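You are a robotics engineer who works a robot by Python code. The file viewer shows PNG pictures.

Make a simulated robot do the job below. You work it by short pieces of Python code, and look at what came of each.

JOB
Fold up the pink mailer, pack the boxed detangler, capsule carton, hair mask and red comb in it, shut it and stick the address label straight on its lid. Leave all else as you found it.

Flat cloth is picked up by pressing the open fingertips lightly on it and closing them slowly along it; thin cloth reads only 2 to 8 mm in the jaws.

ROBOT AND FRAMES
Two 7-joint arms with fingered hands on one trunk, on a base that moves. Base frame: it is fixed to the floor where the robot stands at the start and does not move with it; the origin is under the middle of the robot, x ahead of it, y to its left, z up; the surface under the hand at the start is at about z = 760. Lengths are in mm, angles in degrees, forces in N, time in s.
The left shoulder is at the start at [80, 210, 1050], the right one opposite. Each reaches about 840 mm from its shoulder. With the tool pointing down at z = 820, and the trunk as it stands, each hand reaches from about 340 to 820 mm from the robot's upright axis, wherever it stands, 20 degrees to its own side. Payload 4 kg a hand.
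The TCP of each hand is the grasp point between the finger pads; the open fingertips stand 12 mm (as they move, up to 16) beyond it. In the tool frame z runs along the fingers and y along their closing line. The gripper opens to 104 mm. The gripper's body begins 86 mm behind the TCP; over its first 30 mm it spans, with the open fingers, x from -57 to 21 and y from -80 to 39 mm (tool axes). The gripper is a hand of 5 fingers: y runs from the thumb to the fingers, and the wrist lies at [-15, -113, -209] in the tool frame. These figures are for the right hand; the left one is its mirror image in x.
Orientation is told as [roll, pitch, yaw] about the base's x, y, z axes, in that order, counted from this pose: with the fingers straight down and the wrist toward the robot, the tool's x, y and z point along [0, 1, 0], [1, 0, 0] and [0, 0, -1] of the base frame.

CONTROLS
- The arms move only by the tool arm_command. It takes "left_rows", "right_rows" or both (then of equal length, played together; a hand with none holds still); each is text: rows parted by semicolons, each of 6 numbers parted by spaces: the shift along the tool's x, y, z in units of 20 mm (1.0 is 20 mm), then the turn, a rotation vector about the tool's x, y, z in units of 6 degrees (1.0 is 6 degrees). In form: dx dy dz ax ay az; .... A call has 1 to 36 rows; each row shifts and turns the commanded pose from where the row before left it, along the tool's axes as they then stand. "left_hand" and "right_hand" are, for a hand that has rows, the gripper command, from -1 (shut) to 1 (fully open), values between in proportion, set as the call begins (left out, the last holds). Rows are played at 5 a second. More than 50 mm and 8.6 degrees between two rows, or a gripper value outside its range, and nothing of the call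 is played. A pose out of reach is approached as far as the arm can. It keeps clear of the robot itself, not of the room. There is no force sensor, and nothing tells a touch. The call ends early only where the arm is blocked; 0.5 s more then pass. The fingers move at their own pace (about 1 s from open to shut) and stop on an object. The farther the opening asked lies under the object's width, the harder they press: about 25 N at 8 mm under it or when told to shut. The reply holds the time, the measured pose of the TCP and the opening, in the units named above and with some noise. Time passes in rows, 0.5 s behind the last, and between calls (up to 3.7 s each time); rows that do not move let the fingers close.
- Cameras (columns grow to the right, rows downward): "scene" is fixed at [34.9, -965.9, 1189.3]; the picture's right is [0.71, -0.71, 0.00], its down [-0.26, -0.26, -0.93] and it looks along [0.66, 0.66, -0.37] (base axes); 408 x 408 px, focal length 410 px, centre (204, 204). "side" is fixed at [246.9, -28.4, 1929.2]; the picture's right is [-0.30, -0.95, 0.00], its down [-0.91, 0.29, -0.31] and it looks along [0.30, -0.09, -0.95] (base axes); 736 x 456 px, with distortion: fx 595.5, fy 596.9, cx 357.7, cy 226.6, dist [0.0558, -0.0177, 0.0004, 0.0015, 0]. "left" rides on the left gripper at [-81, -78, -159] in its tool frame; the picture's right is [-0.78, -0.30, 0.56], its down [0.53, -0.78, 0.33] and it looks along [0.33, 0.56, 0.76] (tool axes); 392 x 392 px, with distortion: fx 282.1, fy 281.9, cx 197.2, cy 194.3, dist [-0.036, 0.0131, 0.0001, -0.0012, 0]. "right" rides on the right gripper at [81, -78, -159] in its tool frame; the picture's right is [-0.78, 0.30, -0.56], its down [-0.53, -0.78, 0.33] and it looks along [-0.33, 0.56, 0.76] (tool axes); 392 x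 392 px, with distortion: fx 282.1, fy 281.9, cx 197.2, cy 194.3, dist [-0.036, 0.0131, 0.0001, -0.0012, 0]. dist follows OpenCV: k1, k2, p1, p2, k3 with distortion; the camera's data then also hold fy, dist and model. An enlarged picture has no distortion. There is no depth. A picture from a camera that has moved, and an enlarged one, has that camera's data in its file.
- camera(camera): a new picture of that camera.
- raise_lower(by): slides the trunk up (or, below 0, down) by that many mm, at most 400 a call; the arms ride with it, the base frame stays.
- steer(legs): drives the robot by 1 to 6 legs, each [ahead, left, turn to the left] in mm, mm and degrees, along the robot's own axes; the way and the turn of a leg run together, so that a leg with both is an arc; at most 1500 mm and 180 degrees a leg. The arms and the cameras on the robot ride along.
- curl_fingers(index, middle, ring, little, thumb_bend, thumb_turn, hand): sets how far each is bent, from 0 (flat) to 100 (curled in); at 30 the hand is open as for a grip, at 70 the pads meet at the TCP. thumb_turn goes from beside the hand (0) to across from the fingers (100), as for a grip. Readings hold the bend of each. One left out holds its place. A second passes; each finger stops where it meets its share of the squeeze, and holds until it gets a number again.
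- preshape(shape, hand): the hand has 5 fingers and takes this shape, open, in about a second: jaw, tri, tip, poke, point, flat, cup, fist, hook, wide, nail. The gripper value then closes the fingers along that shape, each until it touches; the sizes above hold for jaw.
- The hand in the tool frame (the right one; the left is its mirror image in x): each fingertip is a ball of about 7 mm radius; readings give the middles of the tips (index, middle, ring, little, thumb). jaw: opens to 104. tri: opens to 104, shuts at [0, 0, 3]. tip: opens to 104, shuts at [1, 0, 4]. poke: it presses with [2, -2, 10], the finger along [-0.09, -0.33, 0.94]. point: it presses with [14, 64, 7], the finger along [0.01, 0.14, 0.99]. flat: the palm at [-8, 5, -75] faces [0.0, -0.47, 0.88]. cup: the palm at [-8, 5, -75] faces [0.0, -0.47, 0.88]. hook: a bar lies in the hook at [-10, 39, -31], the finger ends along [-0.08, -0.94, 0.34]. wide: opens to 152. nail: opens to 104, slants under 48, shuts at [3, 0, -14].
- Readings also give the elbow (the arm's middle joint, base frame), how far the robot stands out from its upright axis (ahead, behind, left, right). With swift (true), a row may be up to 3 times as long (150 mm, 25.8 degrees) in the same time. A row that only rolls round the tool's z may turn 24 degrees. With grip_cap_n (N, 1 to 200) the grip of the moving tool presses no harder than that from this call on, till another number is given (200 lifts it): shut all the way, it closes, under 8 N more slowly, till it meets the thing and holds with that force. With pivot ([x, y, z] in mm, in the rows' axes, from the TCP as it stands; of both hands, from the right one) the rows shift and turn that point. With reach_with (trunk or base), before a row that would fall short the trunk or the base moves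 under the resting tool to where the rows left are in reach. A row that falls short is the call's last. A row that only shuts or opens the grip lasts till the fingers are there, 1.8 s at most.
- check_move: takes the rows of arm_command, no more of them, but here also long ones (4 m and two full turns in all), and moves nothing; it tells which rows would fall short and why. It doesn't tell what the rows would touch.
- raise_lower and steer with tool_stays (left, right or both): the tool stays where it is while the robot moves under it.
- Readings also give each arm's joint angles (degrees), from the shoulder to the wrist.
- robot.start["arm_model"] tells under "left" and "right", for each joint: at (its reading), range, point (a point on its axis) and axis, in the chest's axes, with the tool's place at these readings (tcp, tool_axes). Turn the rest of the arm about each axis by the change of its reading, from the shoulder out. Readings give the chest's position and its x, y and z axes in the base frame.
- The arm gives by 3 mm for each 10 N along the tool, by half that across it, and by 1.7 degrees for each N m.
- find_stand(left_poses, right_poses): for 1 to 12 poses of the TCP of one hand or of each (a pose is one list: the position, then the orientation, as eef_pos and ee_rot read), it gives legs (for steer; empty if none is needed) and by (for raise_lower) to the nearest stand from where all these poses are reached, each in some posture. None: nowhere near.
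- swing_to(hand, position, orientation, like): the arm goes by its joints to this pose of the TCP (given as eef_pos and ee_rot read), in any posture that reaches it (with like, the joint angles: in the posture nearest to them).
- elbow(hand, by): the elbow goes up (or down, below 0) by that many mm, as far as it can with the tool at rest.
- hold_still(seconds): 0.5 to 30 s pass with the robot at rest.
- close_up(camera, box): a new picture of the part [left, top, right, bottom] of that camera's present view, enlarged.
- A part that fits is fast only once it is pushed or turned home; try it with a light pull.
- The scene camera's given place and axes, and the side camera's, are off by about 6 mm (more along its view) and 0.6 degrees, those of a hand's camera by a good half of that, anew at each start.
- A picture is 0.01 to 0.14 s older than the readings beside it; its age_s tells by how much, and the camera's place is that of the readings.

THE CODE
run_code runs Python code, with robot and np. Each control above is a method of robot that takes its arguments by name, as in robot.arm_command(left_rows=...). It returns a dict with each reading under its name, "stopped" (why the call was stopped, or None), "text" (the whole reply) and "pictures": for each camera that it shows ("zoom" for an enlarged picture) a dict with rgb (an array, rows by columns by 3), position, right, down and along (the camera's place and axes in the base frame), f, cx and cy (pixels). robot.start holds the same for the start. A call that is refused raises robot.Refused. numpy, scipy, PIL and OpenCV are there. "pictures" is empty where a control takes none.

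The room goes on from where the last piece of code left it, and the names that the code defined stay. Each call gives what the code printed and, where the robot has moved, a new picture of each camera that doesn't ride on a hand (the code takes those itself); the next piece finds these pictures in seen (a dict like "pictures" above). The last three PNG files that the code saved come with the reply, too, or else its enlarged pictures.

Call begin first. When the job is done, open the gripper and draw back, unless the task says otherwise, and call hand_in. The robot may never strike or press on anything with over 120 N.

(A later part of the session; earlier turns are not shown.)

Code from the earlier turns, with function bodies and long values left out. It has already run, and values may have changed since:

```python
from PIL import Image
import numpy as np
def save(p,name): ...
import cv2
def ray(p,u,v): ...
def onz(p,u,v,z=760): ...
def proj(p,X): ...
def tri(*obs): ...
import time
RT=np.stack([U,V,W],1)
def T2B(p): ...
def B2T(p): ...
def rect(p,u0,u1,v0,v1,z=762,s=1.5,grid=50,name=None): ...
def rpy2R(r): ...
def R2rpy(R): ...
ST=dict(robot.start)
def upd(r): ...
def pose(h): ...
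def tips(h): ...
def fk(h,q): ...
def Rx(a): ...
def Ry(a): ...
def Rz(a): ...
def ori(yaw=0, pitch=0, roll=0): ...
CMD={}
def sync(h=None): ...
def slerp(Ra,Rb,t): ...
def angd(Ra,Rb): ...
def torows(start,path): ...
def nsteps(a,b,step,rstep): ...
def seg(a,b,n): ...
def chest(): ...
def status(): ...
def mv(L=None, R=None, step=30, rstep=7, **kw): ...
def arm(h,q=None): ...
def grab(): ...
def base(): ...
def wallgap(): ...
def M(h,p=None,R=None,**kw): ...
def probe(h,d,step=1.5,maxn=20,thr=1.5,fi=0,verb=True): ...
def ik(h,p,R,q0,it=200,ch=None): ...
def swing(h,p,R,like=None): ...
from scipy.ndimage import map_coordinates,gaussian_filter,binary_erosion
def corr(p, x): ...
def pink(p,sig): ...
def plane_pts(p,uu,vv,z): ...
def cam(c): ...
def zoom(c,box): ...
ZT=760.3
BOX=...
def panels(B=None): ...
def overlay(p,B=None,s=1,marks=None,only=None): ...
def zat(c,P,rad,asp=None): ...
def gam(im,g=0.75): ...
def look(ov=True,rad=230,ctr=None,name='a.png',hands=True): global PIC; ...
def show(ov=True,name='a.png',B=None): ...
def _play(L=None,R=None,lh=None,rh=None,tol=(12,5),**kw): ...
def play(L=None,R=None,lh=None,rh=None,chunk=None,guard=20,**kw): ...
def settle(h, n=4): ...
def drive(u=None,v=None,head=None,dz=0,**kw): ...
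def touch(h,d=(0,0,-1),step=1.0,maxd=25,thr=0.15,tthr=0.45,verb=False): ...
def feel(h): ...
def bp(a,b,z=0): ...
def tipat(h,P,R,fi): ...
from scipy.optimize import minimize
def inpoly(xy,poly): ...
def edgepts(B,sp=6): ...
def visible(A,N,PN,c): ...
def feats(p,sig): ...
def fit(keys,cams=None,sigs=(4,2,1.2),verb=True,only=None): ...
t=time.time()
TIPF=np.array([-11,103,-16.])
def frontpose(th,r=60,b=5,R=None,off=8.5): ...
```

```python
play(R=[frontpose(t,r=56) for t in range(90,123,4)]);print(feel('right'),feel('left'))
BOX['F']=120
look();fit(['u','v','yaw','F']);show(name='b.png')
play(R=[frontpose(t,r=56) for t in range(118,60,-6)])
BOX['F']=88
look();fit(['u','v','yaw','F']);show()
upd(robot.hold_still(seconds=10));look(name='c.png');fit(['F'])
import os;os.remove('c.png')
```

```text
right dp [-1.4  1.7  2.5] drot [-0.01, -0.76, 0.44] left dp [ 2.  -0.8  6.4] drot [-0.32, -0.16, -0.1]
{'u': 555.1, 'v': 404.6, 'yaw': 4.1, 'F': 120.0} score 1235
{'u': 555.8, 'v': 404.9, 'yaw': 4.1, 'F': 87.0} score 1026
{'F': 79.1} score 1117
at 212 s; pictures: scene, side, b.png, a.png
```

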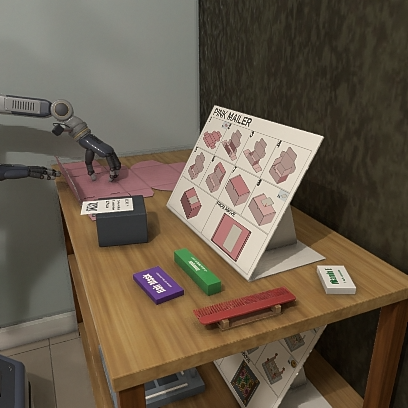

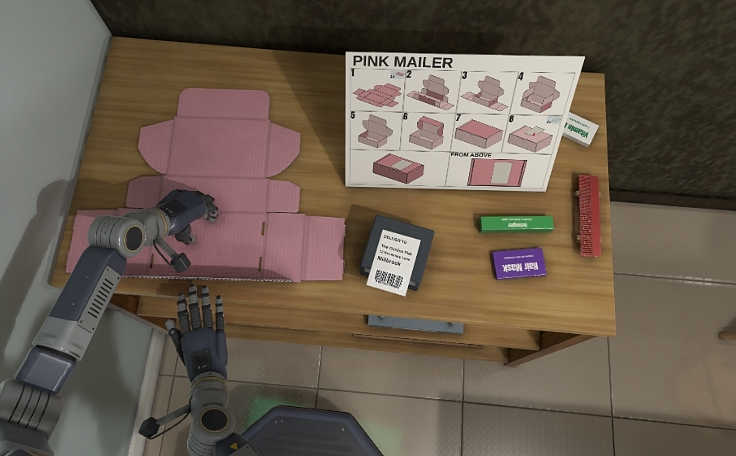

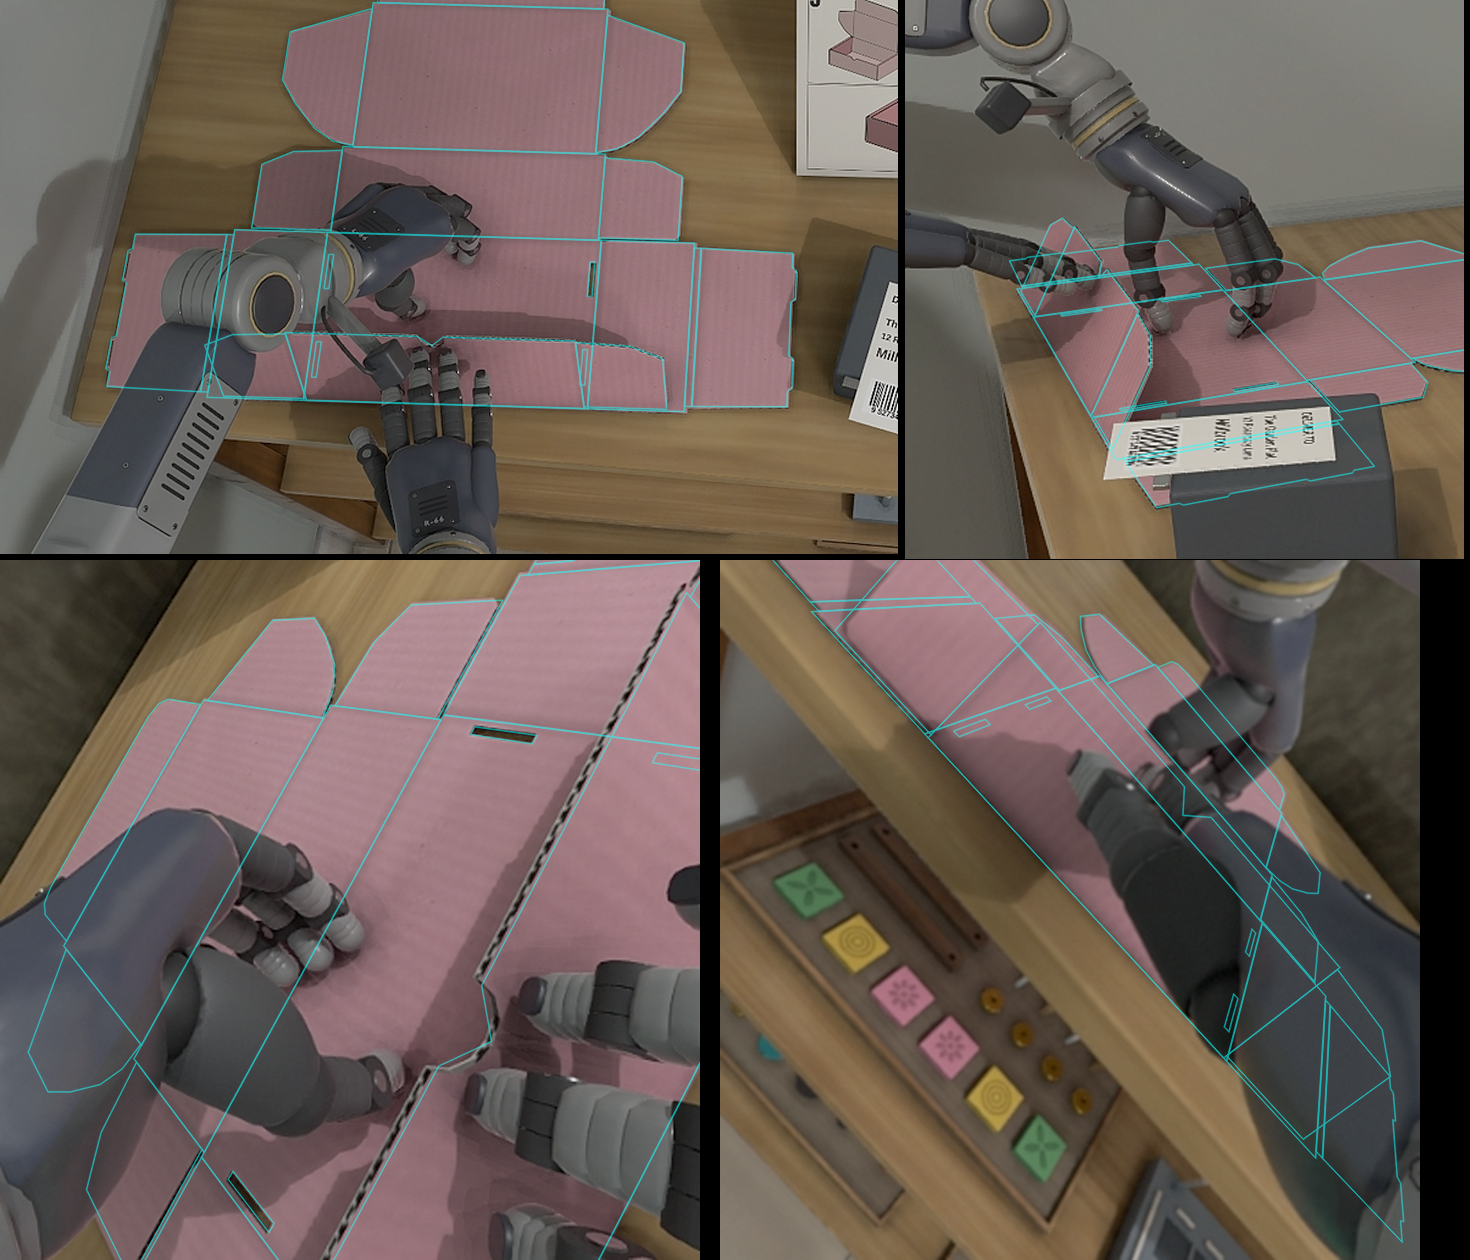

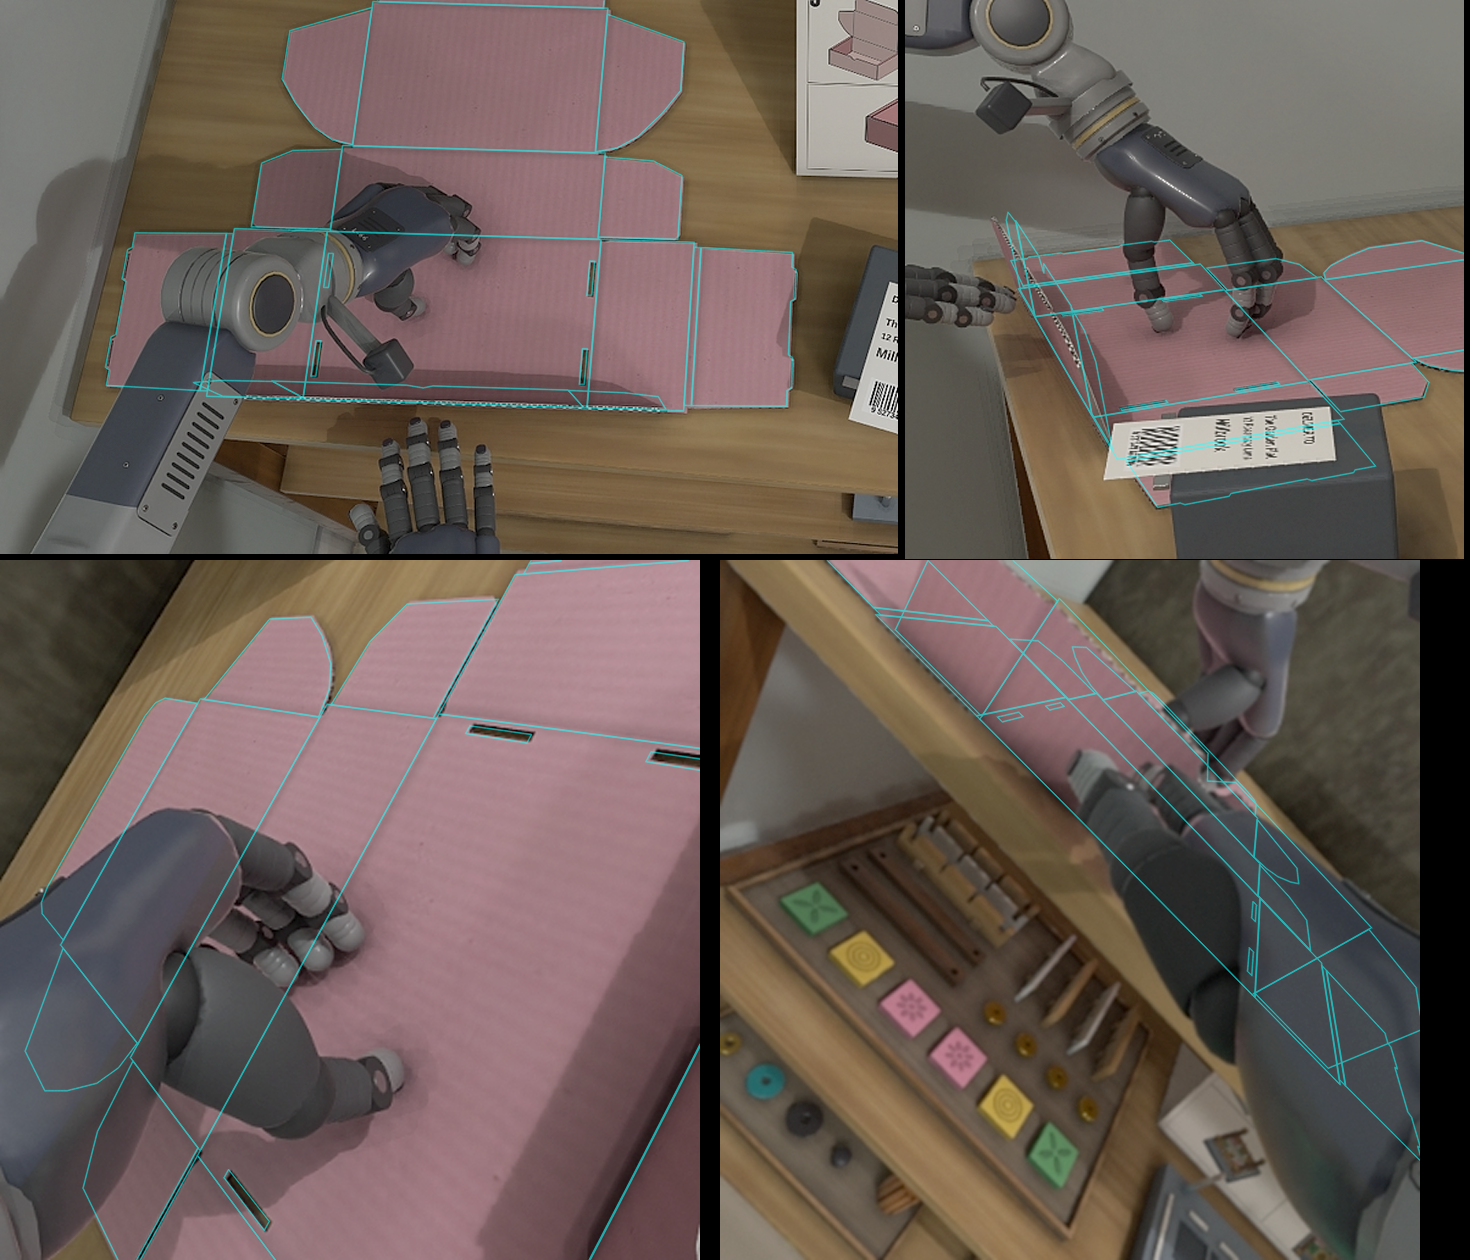

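```python
def score(B,cams=None,sig=1.5,only=None,F=None):
    cams=cams or list(PIC);A,D,N,PN=edgepts(B);s=0;n=0
    for c in cams:
        p=PIC[c];cc=A@RT.T-p['position'];dep=cc@p['along']
        m=visible(A,N,PN,B2T(p['position']))&(dep>30)&(np.hypot(cc@p['right'],cc@p['down'])<1.1*dep)
        if only: m&=np.isin(N,only)
        if m.sum()==0: continue
        a=proj(p,A[m]@RT.T);t=proj(p,(A[m]+D[m])@RT.T)-a;t/=np.linalg.norm(t,axis=1,keepdims=True)+1e-9
        g=0
        for gx,gy in F[c]: g=g+(-t[:,1]*map_coordinates(gx,[a[:,1],a[:,0]],order=1)+t[:,0]*map_coordinates(gy,[a[:,1],a[:,0]],order=1))**2
        s+=np.tanh(np.sqrt(g)/0.12).sum()
    return s
KIDS={'F':['F','FL','FR'],'B':['B','BL','BR','lid','tuck','lidL','lidR'],'lid':['lid','tuck','lidL','lidR'],'L':['L','L3'],'R':['R','R3'],'L2':['L3'],'R2':['R3']}
def scan(k,lo,hi,st=1.5,cams=None,only=None,sig=2):
    cams=cams or list(PIC);F={c:feats(PIC[c],sig) for c in cams};ks=k if isinstance(k,list) else [k]
    only=only or KIDS.get(ks[0],[ks[0]]);A=np.arange(lo,hi+.1,st)
    S_=np.array([score({**BOX,**{kk:a for kk in ks}},cams,only=only,F=F) for a in A])
    pk=[i for i in range(len(A)) if S_[i]>=S_[max(0,i-2):i+3].max()];pk=sorted(pk,key=lambda i:-S_[i])[:3]
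    for kk in ks: BOX[kk]=float(A[pk[0]])
    print(k,[(float(A[i]),int(S_[i])) for i in pk])
scan('F',60,100)
M('left',CMD['left'][0]+[0,0,12]);M('left',bp(50,15,20.5));M('left',bp(50,15,8.5),step=5);print(feel('left'))
play(R=[frontpose(t,r=54) for t in range(70,138,4)]+[frontpose(137,r=54)]);print(feel('right'),feel('left'))
look();scan('F',110,150);show(name='b.png')
play(R=[frontpose(t,r=54) for t in range(130,60,-6)])
upd(robot.hold_still(seconds=3))
look();scan('F',70,110);fit(['u','v','yaw','F'],sigs=(2,1.2));show()
```

```text
F [(79.5, 229), (96.0, 152)]
left dp [0.2 0.  5.2] drot [-0.22, 0.01, -0.0]
right dp [-0.9  0.6  1.8] drot [0.18, -0.95, 0.27] left dp [-0.   0.1  5.2] drot [0.0, -0.0, -0.1]
F [(131.0, 301), (143.0, 214)]
F [(88.0, 283), (76.0, 269), (109.0, 212)]
{'u': 555.5, 'v': 404.6, 'yaw': 4.1, 'F': 88.2} score 1098
at 224 s; pictures: scene, side, b.png, a.png
```

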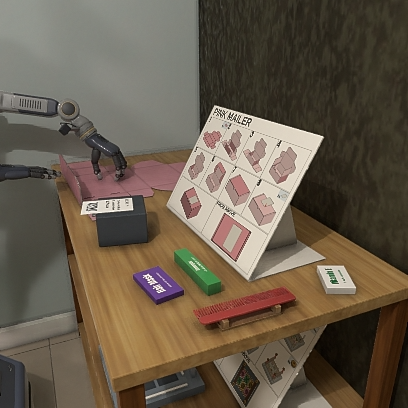

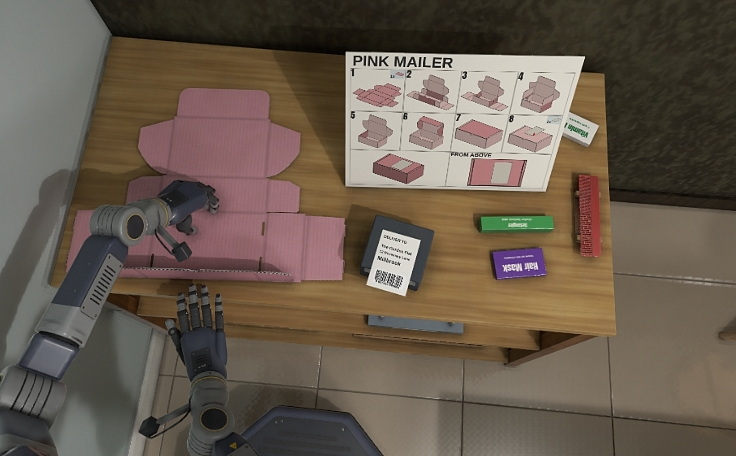

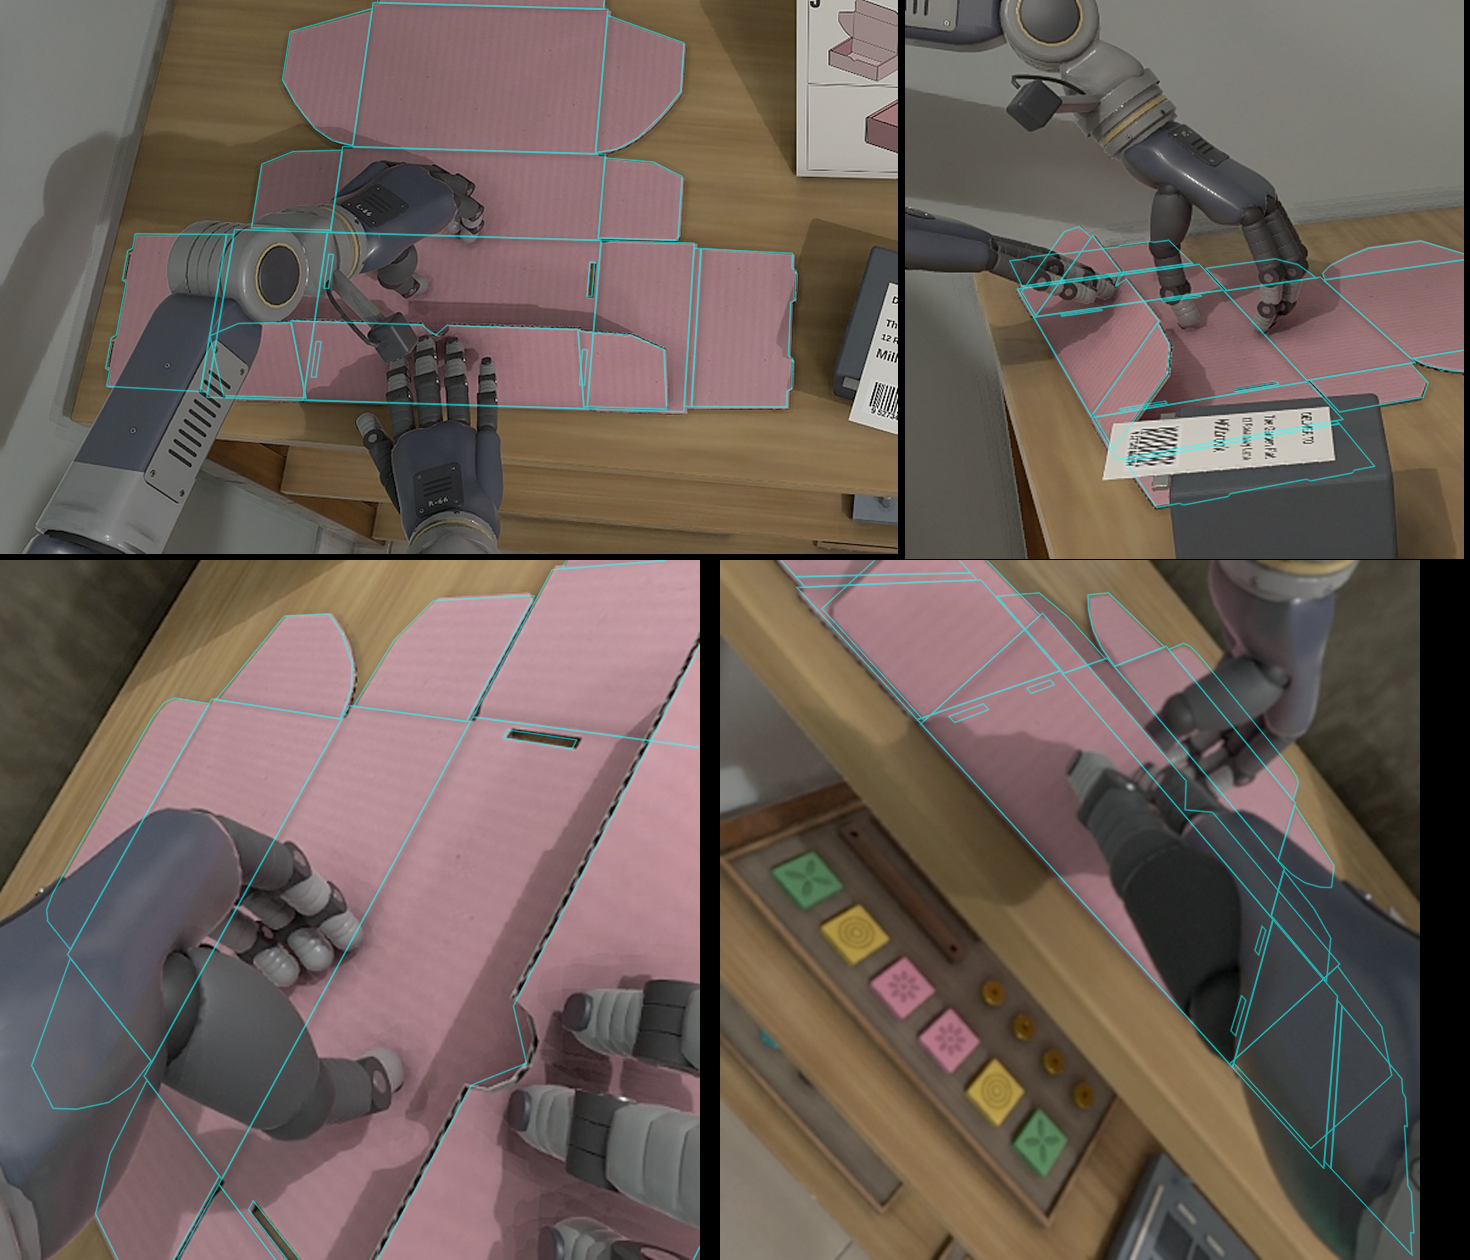

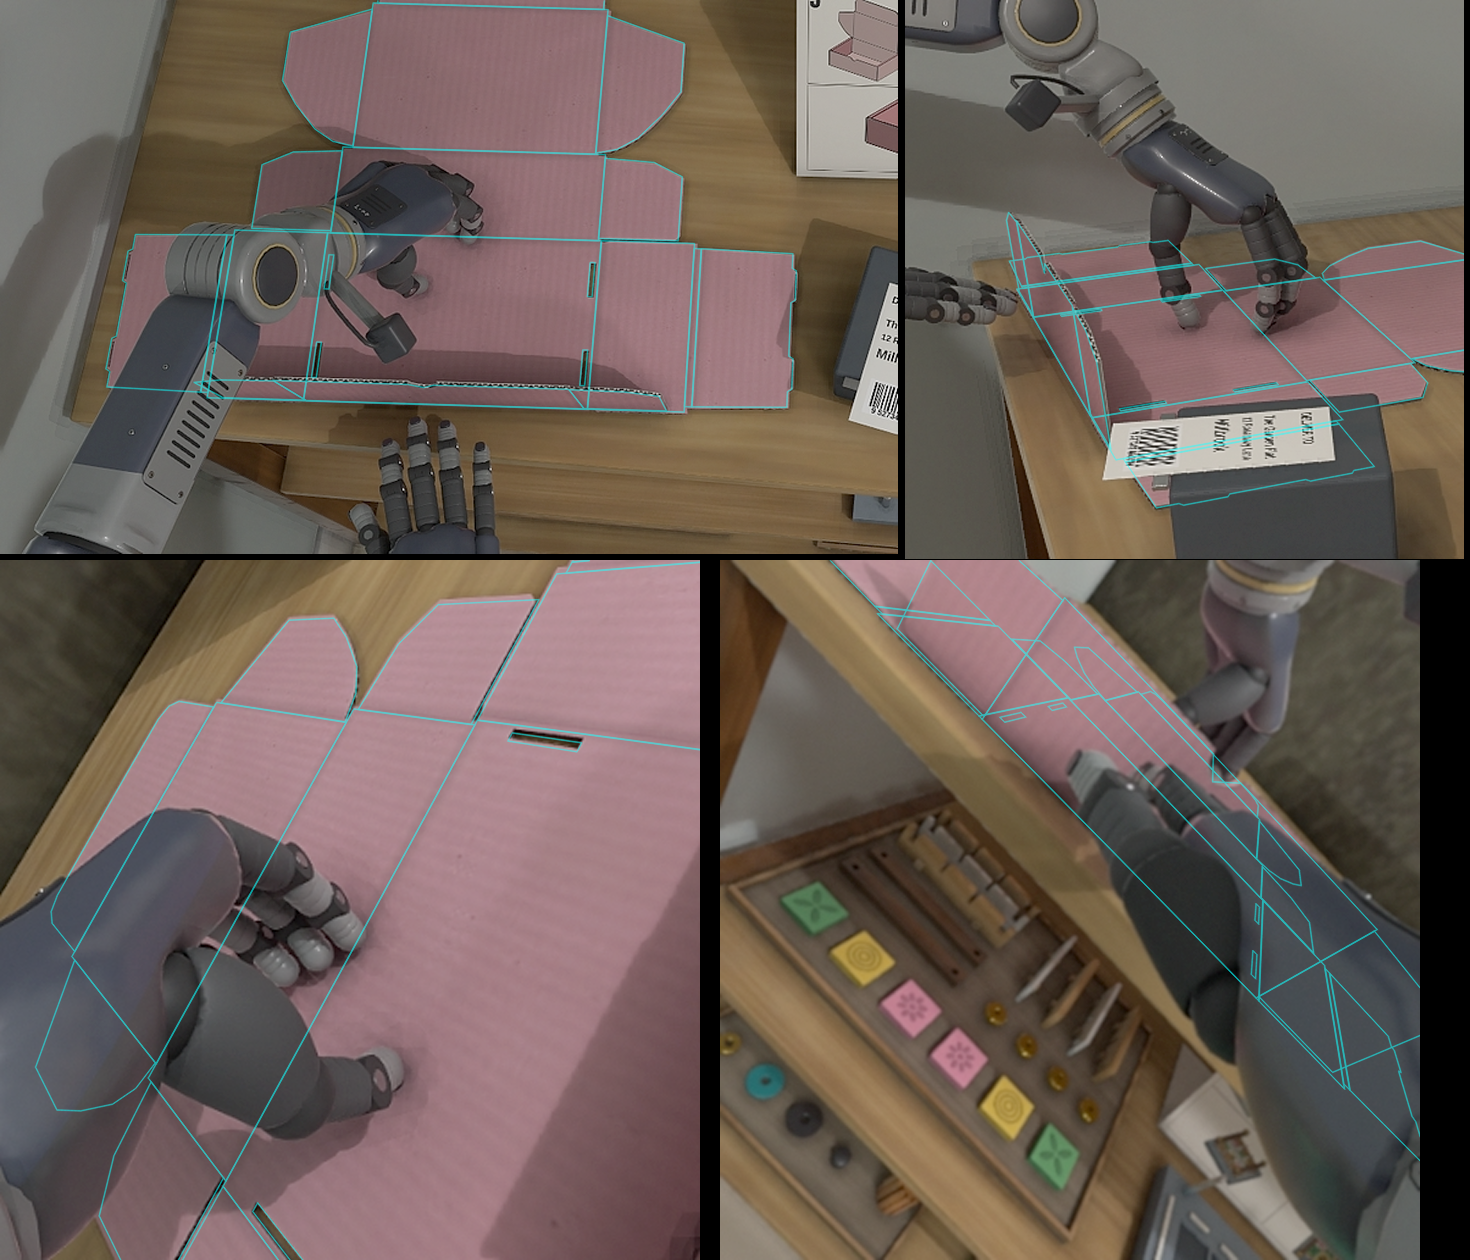

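```python
M('left',CMD['left'][0]+[0,0,150])
mv(R=(CMD['right'][0]+[0,-120,150],None))
mv(R=((450,130,960),ori(30,10)),L=((600,480,960),ori(0,5)))
upd(robot.preshape(shape='jaw',hand='right'))
drive(110,190);status()
upd(robot.preshape(shape='nail',hand='left'))
M('left',None,None,lh=-0.2);M('left');print(ST['left_fingertips'],ST['left_bend'])
upd(robot.curl_fingers(thumb_bend=30,thumb_turn=0,hand='left'));print(ST['left_fingertips'],ST['left_bend'])
p=zoom('left',[110,120,250,260]);Image.fromarray(gam(p['rgb'])).resize((784,784)).save('a.png')
p=zat('scene',pose('left')[0]+[0,0,25],80);Image.fromarray(gam(p['rgb'])).resize((816,816)).save('b.png')
```

```text
base (array([108.5, 190.9,   0. ]), 0.0) chest z 1256.1 wallgap 63
left p [690.1 476.4 960.9] err [0. 0. 0.] 0.0 elb [ 295.   585.  1045.7] q [ 56  47 -64  91  32 -69  17] gap 41.2
right p [540.3 126.7 961.7] err [0. 0. 0.] 0.0 elb [198.8 -37.7 955.6] q [ 22   6 -38 121  13 -79 -10] gap 99.0
[[-0.9, 28.2, -13.7], [9.1, -4.3, -47.1], [24.9, -7.0, -54.8], [36.0, -8.0, -62.3], [-1.9, -28.6, -14.6]] [63.0, 93.0, 95.0, 96.0, 42.0, 100.0]
[[-0.9, 28.2, -13.7], [9.1, -4.3, -47.1], [24.9, -7.0, -54.8], [36.0, -8.0, -62.3], [-15.5, -51.0, 1.7]] [63.0, 93.0, 95.0, 96.0, 33.0, 96.0]
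at 240 s; pictures: scene, side, a.png, b.png
```

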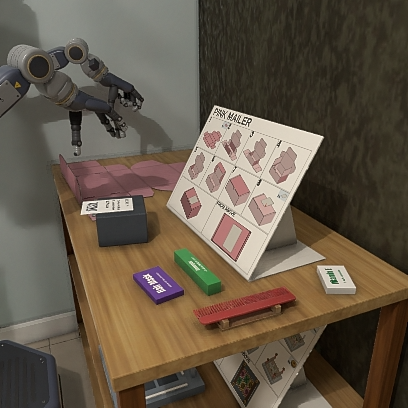

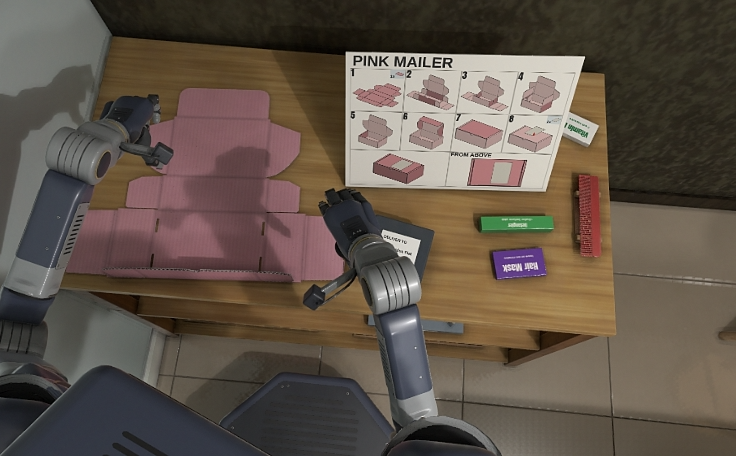

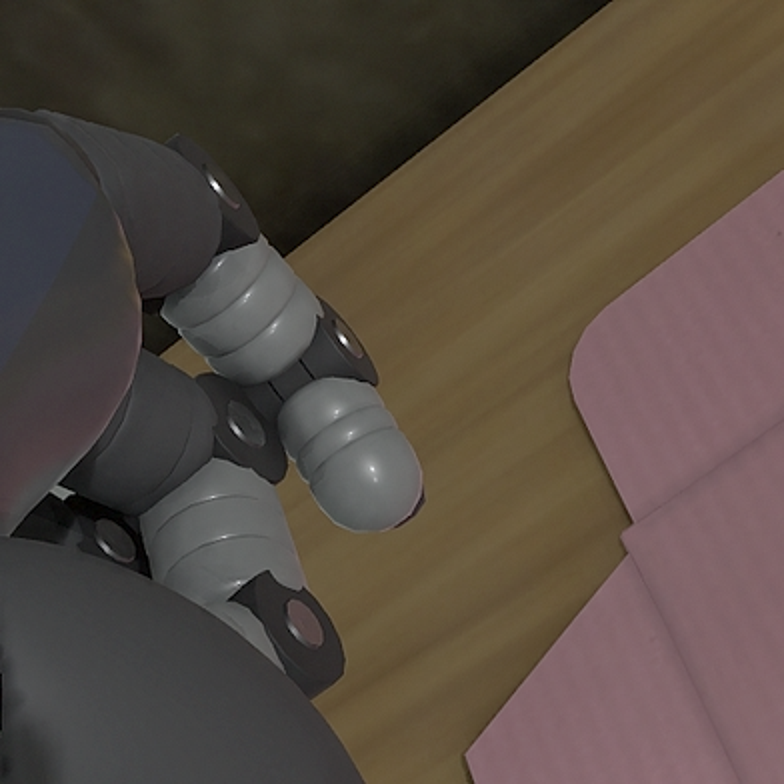

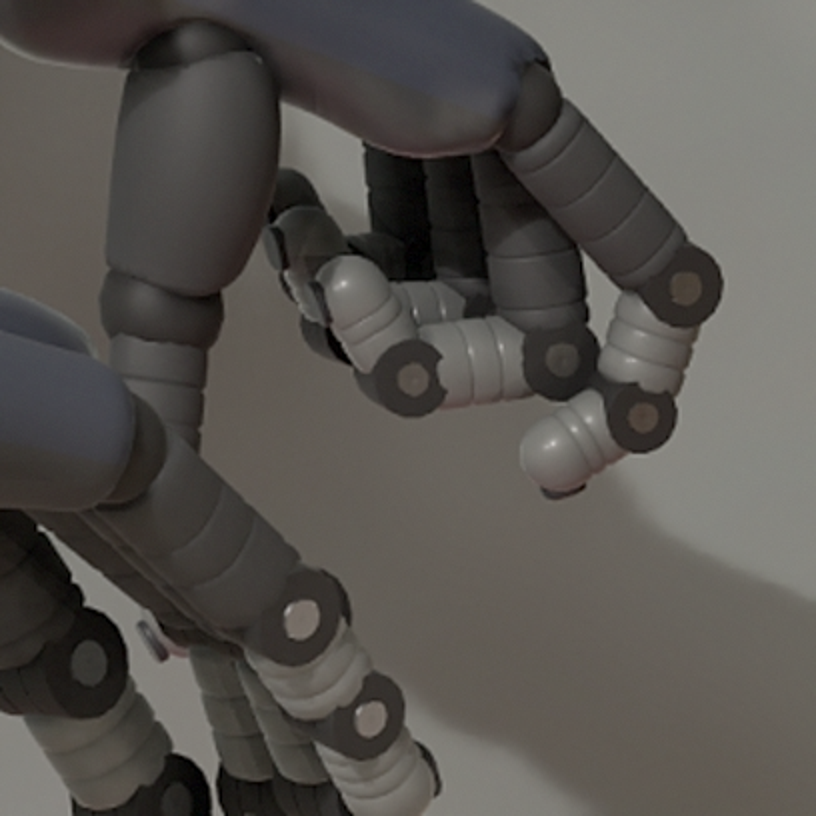

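```python
for i in range(2):
    upd(robot.curl_fingers(thumb_bend=20,thumb_turn=0,hand='left'));print(ST['left_fingertips'],ST['left_bend'])
mv(L=((780,540,900),ori(24,3)));status();print(wallgap())
mv(R=(bp(15,-30,130),ori(35,0)),rh=0.0);print(ST['right_fingertips'])
mv(R=(bp(15,-30,30),ori(35,0)));print(settle('right'))
mv(R=(bp(15,-30,9),None),step=5);print(feel('right'),tips('right'))
look(ov=True)
```

```text
[[-0.9, 28.2, -13.7], [9.1, -4.3, -47.1], [24.9, -7.0, -54.8], [36.0, -8.0, -62.3], [-59.4, -65.8, -15.8]] [63.0, 93.0, 95.0, 96.0, 33.0, 59.0]
[[-0.9, 28.2, -13.7], [9.1, -4.3, -47.1], [24.9, -7.0, -54.8], [36.0, -8.0, -62.3], [-99.8, -49.1, -57.3]] [63.0, 93.0, 95.0, 96.0, 30.0, 21.0]
left p [780.6 538.8 898.9] err [ 0.6 -1.2 -1.1] 0.2 elb [ 367.   555.9 1068. ] q [ 38  54 -56  58  19 -60  37] gap 128.3
right p [539.8 126.8 961.8] err [-0.5  0.1  0.1] 0.1 elb [200.  -35.9 955.6] q [ 22   6 -38 121  13 -79 -10] gap 99.0
92.8541299722749
[[5.7, 33.2, 4.1], [-10.5, 33.3, 4.2], [-28.0, 33.2, 0.4], [-43.7, 35.2, -12.5], [0.0, -34.3, 3.3]]
[0.7 0.  0.6]
right dp [0.6 1.2 5.7] drot [0.2, -0.11, 0.2] [[596.3 399.7 771.2]
 [607.  387.5 772.5]
 [616.5 373.  774.6]
 [627.4 362.3 786.7]
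 [545.  357.4 771.6]]
at 253 s; pictures: scene, side, a.png
```

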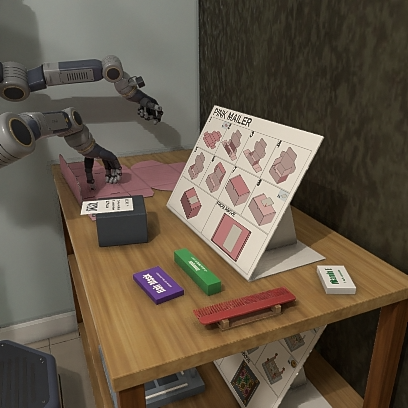

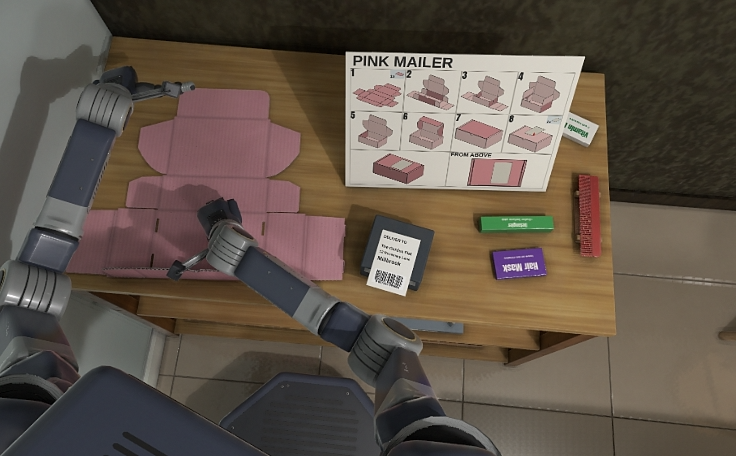

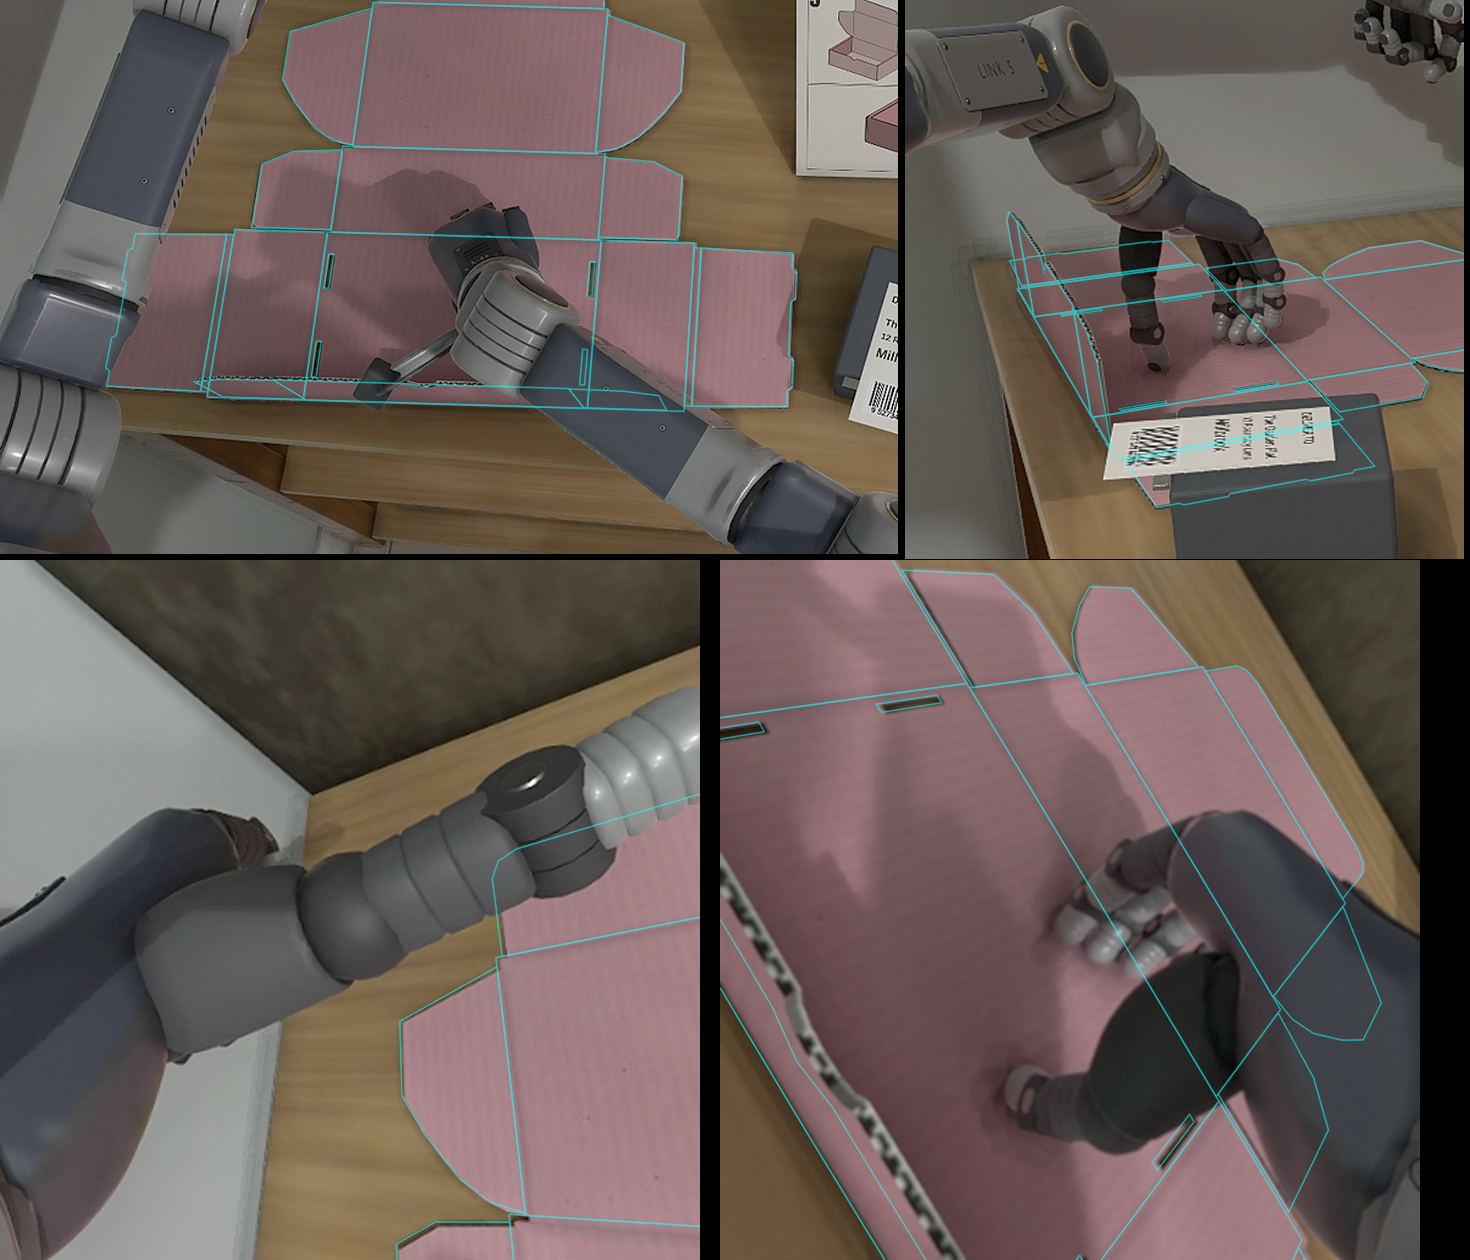

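```python
NT=np.array(ST['left_fingertips'][0]);print(NT)
nrm=Rz(BOX['yaw']+20)@np.array([1,0,0.]);E=bp(271.4,139.5,0)
Rn=ori(24,0)
mv(L=tipat('left',E+nrm*16+[0,0,40],Rn,NT));mv(L=tipat('left',E+nrm*16+[0,0,17],Rn,NT),step=8);print(settle('left',6))
mv(L=tipat('left',E+nrm*16+[0,0,14],Rn,NT))
for i in range(9):
    M('left',CMD['left'][0]+[0,0,-1]);print('%.1f'%((CMD['left'][0]+Rn@NT)[2]-ZT),feel('left'),ST['left_fingertips'][0])
def closeups(P,rad=60,extra=None,name='a.png'):
    a=gam(zat('side',P,rad*1.2)['rgb']);b=cv2.resize(gam(zat('scene',P,rad*1.6)['rgb']),(454,454),interpolation=cv2.INTER_CUBIC)
    ims=[a[:454],b]
    for h in (extra or []):
        p=cam(h);px=proj(p,T2B(P))[0];r=p['f']*rad/np.linalg.norm(T2B(P)-p['position'])
        if (px>0).all() and (px<392).all():
            z=zoom(h,[max(0,px[0]-r),max(0,px[1]-r),min(392,px[0]+r),min(392,px[1]+r)]);ims.append(cv2.resize(gam(z['rgb']),(454,454),interpolation=cv2.INTER_CUBIC))
    Image.fromarray(np.hstack(ims)).save(name)
closeups(E+[0,0,15],50,['right'])
```

```text
[ -0.9  28.2 -13.7]
[ 1.8  0.2 -0.7]
13.0 left dp [-1.6 -0.3  0.2] drot [0.42, 0.3, 0.1] [-0.9, 28.2, -13.7]
12.0 left dp [-1.7  0.   0.3] drot [0.42, 0.3, 0.1] [-0.9, 28.2, -13.7]
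11.0 left dp [-2.5  0.8  0.8] drot [0.42, 0.3, 0.1] [-0.9, 28.2, -13.7]
10.0 left dp [-0.3  1.5  0.8] drot [0.42, 0.29, -0.0] [-0.9, 28.2, -13.7]
9.0 left dp [0.2 1.7 1.7] drot [0.42, 0.29, -0.0] [-0.9, 28.2, -13.7]
8.0 left dp [-1.2  0.8  0.7] drot [0.42, 0.29, -0.0] [-0.9, 28.2, -13.7]
7.0 left dp [-0.   0.7  0.8] drot [0.46, 0.2, 0.1] [-0.9, 28.2, -13.7]
6.0 left dp [0.4 1.  1.3] drot [0.46, 0.2, 0.1] [-1.4, 26.8, -14.0]
5.0 left dp [-0.3  0.9  1.4] drot [0.63, 0.06, 0.0] [-1.4, 26.8, -14.0]
at 267 s; pictures: scene, side, a.png
```

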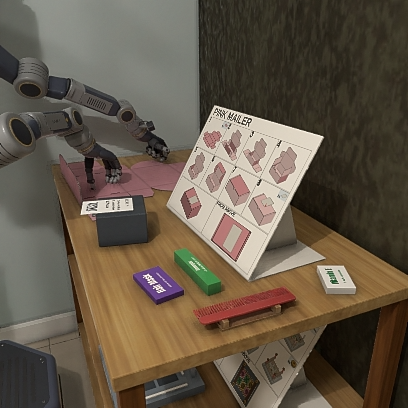

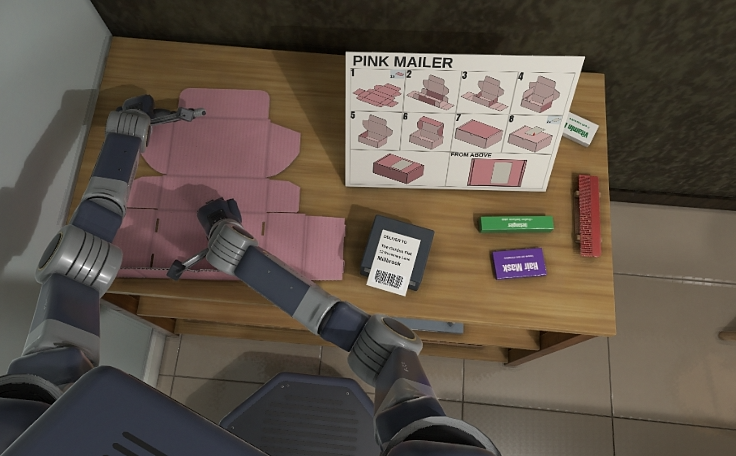

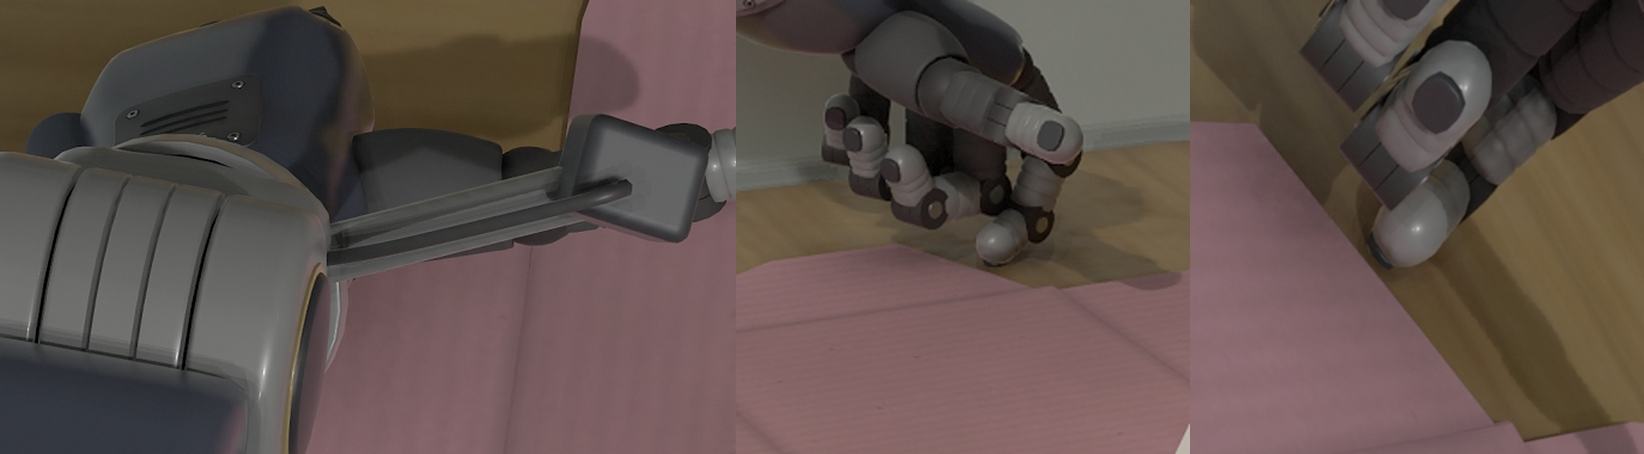

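```python
M('left',CMD['left'][0]+[0,0,0.7])
for i in range(8):
    M('left',CMD['left'][0]-nrm*2);print(i,feel('left'),ST['left_fingertips'][0],(tips('left')[0]-E)@nrm)
closeups(E+[0,0,10],40,['right'])
```

```text
0 left dp [-0.7  0.   2. ] drot [0.59, 0.15, -0.1] [-1.1, 28.3, -14.5] 13.419631593307916
1 left dp [-0.8  0.3  1.8] drot [0.54, 0.02, 0.0] [-1.1, 28.3, -14.5] 11.402259501292917
2 left dp [-1.3  0.9  2.2] drot [0.59, 0.15, -0.1] [-1.1, 28.3, -14.5] 9.24352109037906
3 left dp [-1.7  1.4  0.7] drot [0.59, 0.15, 0.0] [-1.1, 28.3, -14.5] 7.0616044967478135
4 left dp [-1.2  1.2  2.1] drot [0.59, 0.15, 0.0] [-1.1, 28.3, -14.5] 5.449569438744277
5 left dp [-1.1 -0.2  1.9] drot [0.63, 0.06, 0.0] [-1.4, 29.0, -14.1] 3.693003914105229
6 left dp [-0.9  0.4  1.5] drot [0.54, 0.02, 0.0] [-0.9, 30.3, -14.8] 3.4022970177080154
7 left dp [-0.9 -0.9  2. ] drot [0.54, 0.02, 0.0] [-1.1, 31.1, -13.5] 1.6745696350223116
at 272 s; pictures: scene, side, a.png
```

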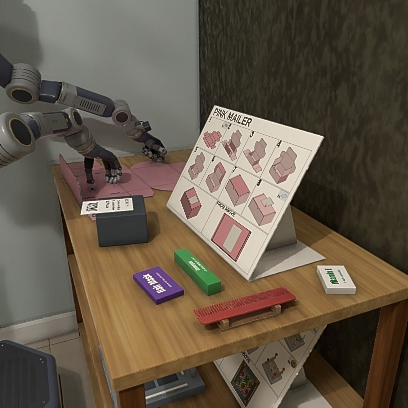

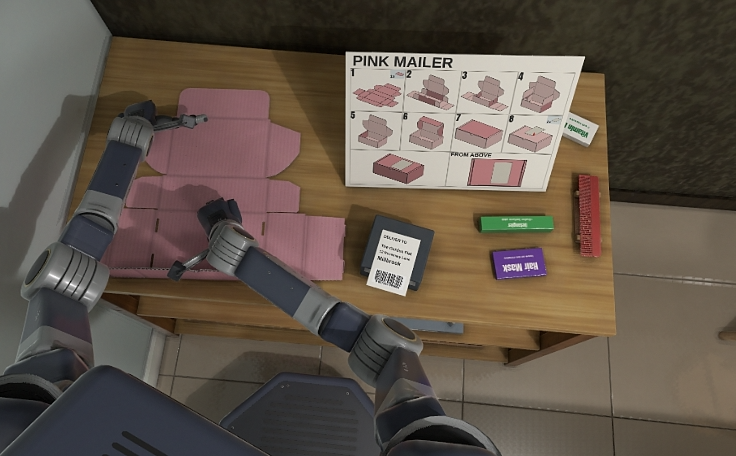

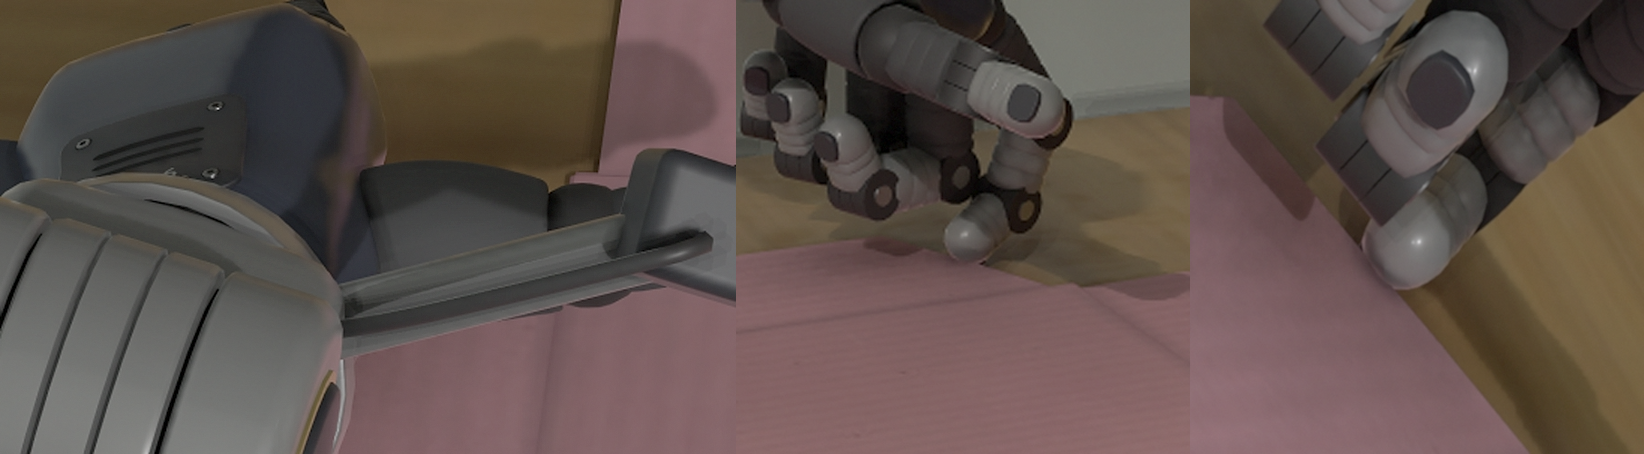

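```python
for i in range(6):
    M('left',CMD['left'][0]+[0,0,2.5]-nrm*0.3);print(i,feel('left'),ST['left_fingertips'][0],(tips('left')[0]-E)@nrm,tips('left')[0][2]-ZT)
closeups(E+[0,0,15],50,['right'])
```

```text
0 left dp [-0.5 -0.2  0.8] drot [0.46, 0.2, 0.1] [-1.5, 32.3, -12.9] 3.2362444392330327 8.18641900428031
1 left dp [-1.   1.5 -0.9] drot [0.42, 0.3, 0.1] [-1.1, 32.1, -12.8] 3.0039454596158772 8.8338689054807
2 left dp [-1.8  1.3  1.1] drot [0.42, 0.3, 0.1] [-1.1, 32.1, -12.8] 1.9067990075984538 13.3338689054807
3 left dp [-2.   0.9  0.1] drot [0.42, 0.3, 0.1] [-1.1, 32.1, -12.8] 1.2994647663897259 14.8338689054807
4 left dp [-2.3  1.2 -0.2] drot [0.46, 0.2, 0.1] [-1.1, 32.1, -12.8] 0.7873788525892373 17.08991342617321
5 left dp [-1.9 -0.5  1.7] drot [0.46, 0.2, 0.1] [-1.1, 32.1, -12.8] 0.14493765813207077 21.48991342617319
at 276 s; pictures: scene, side, a.png
```

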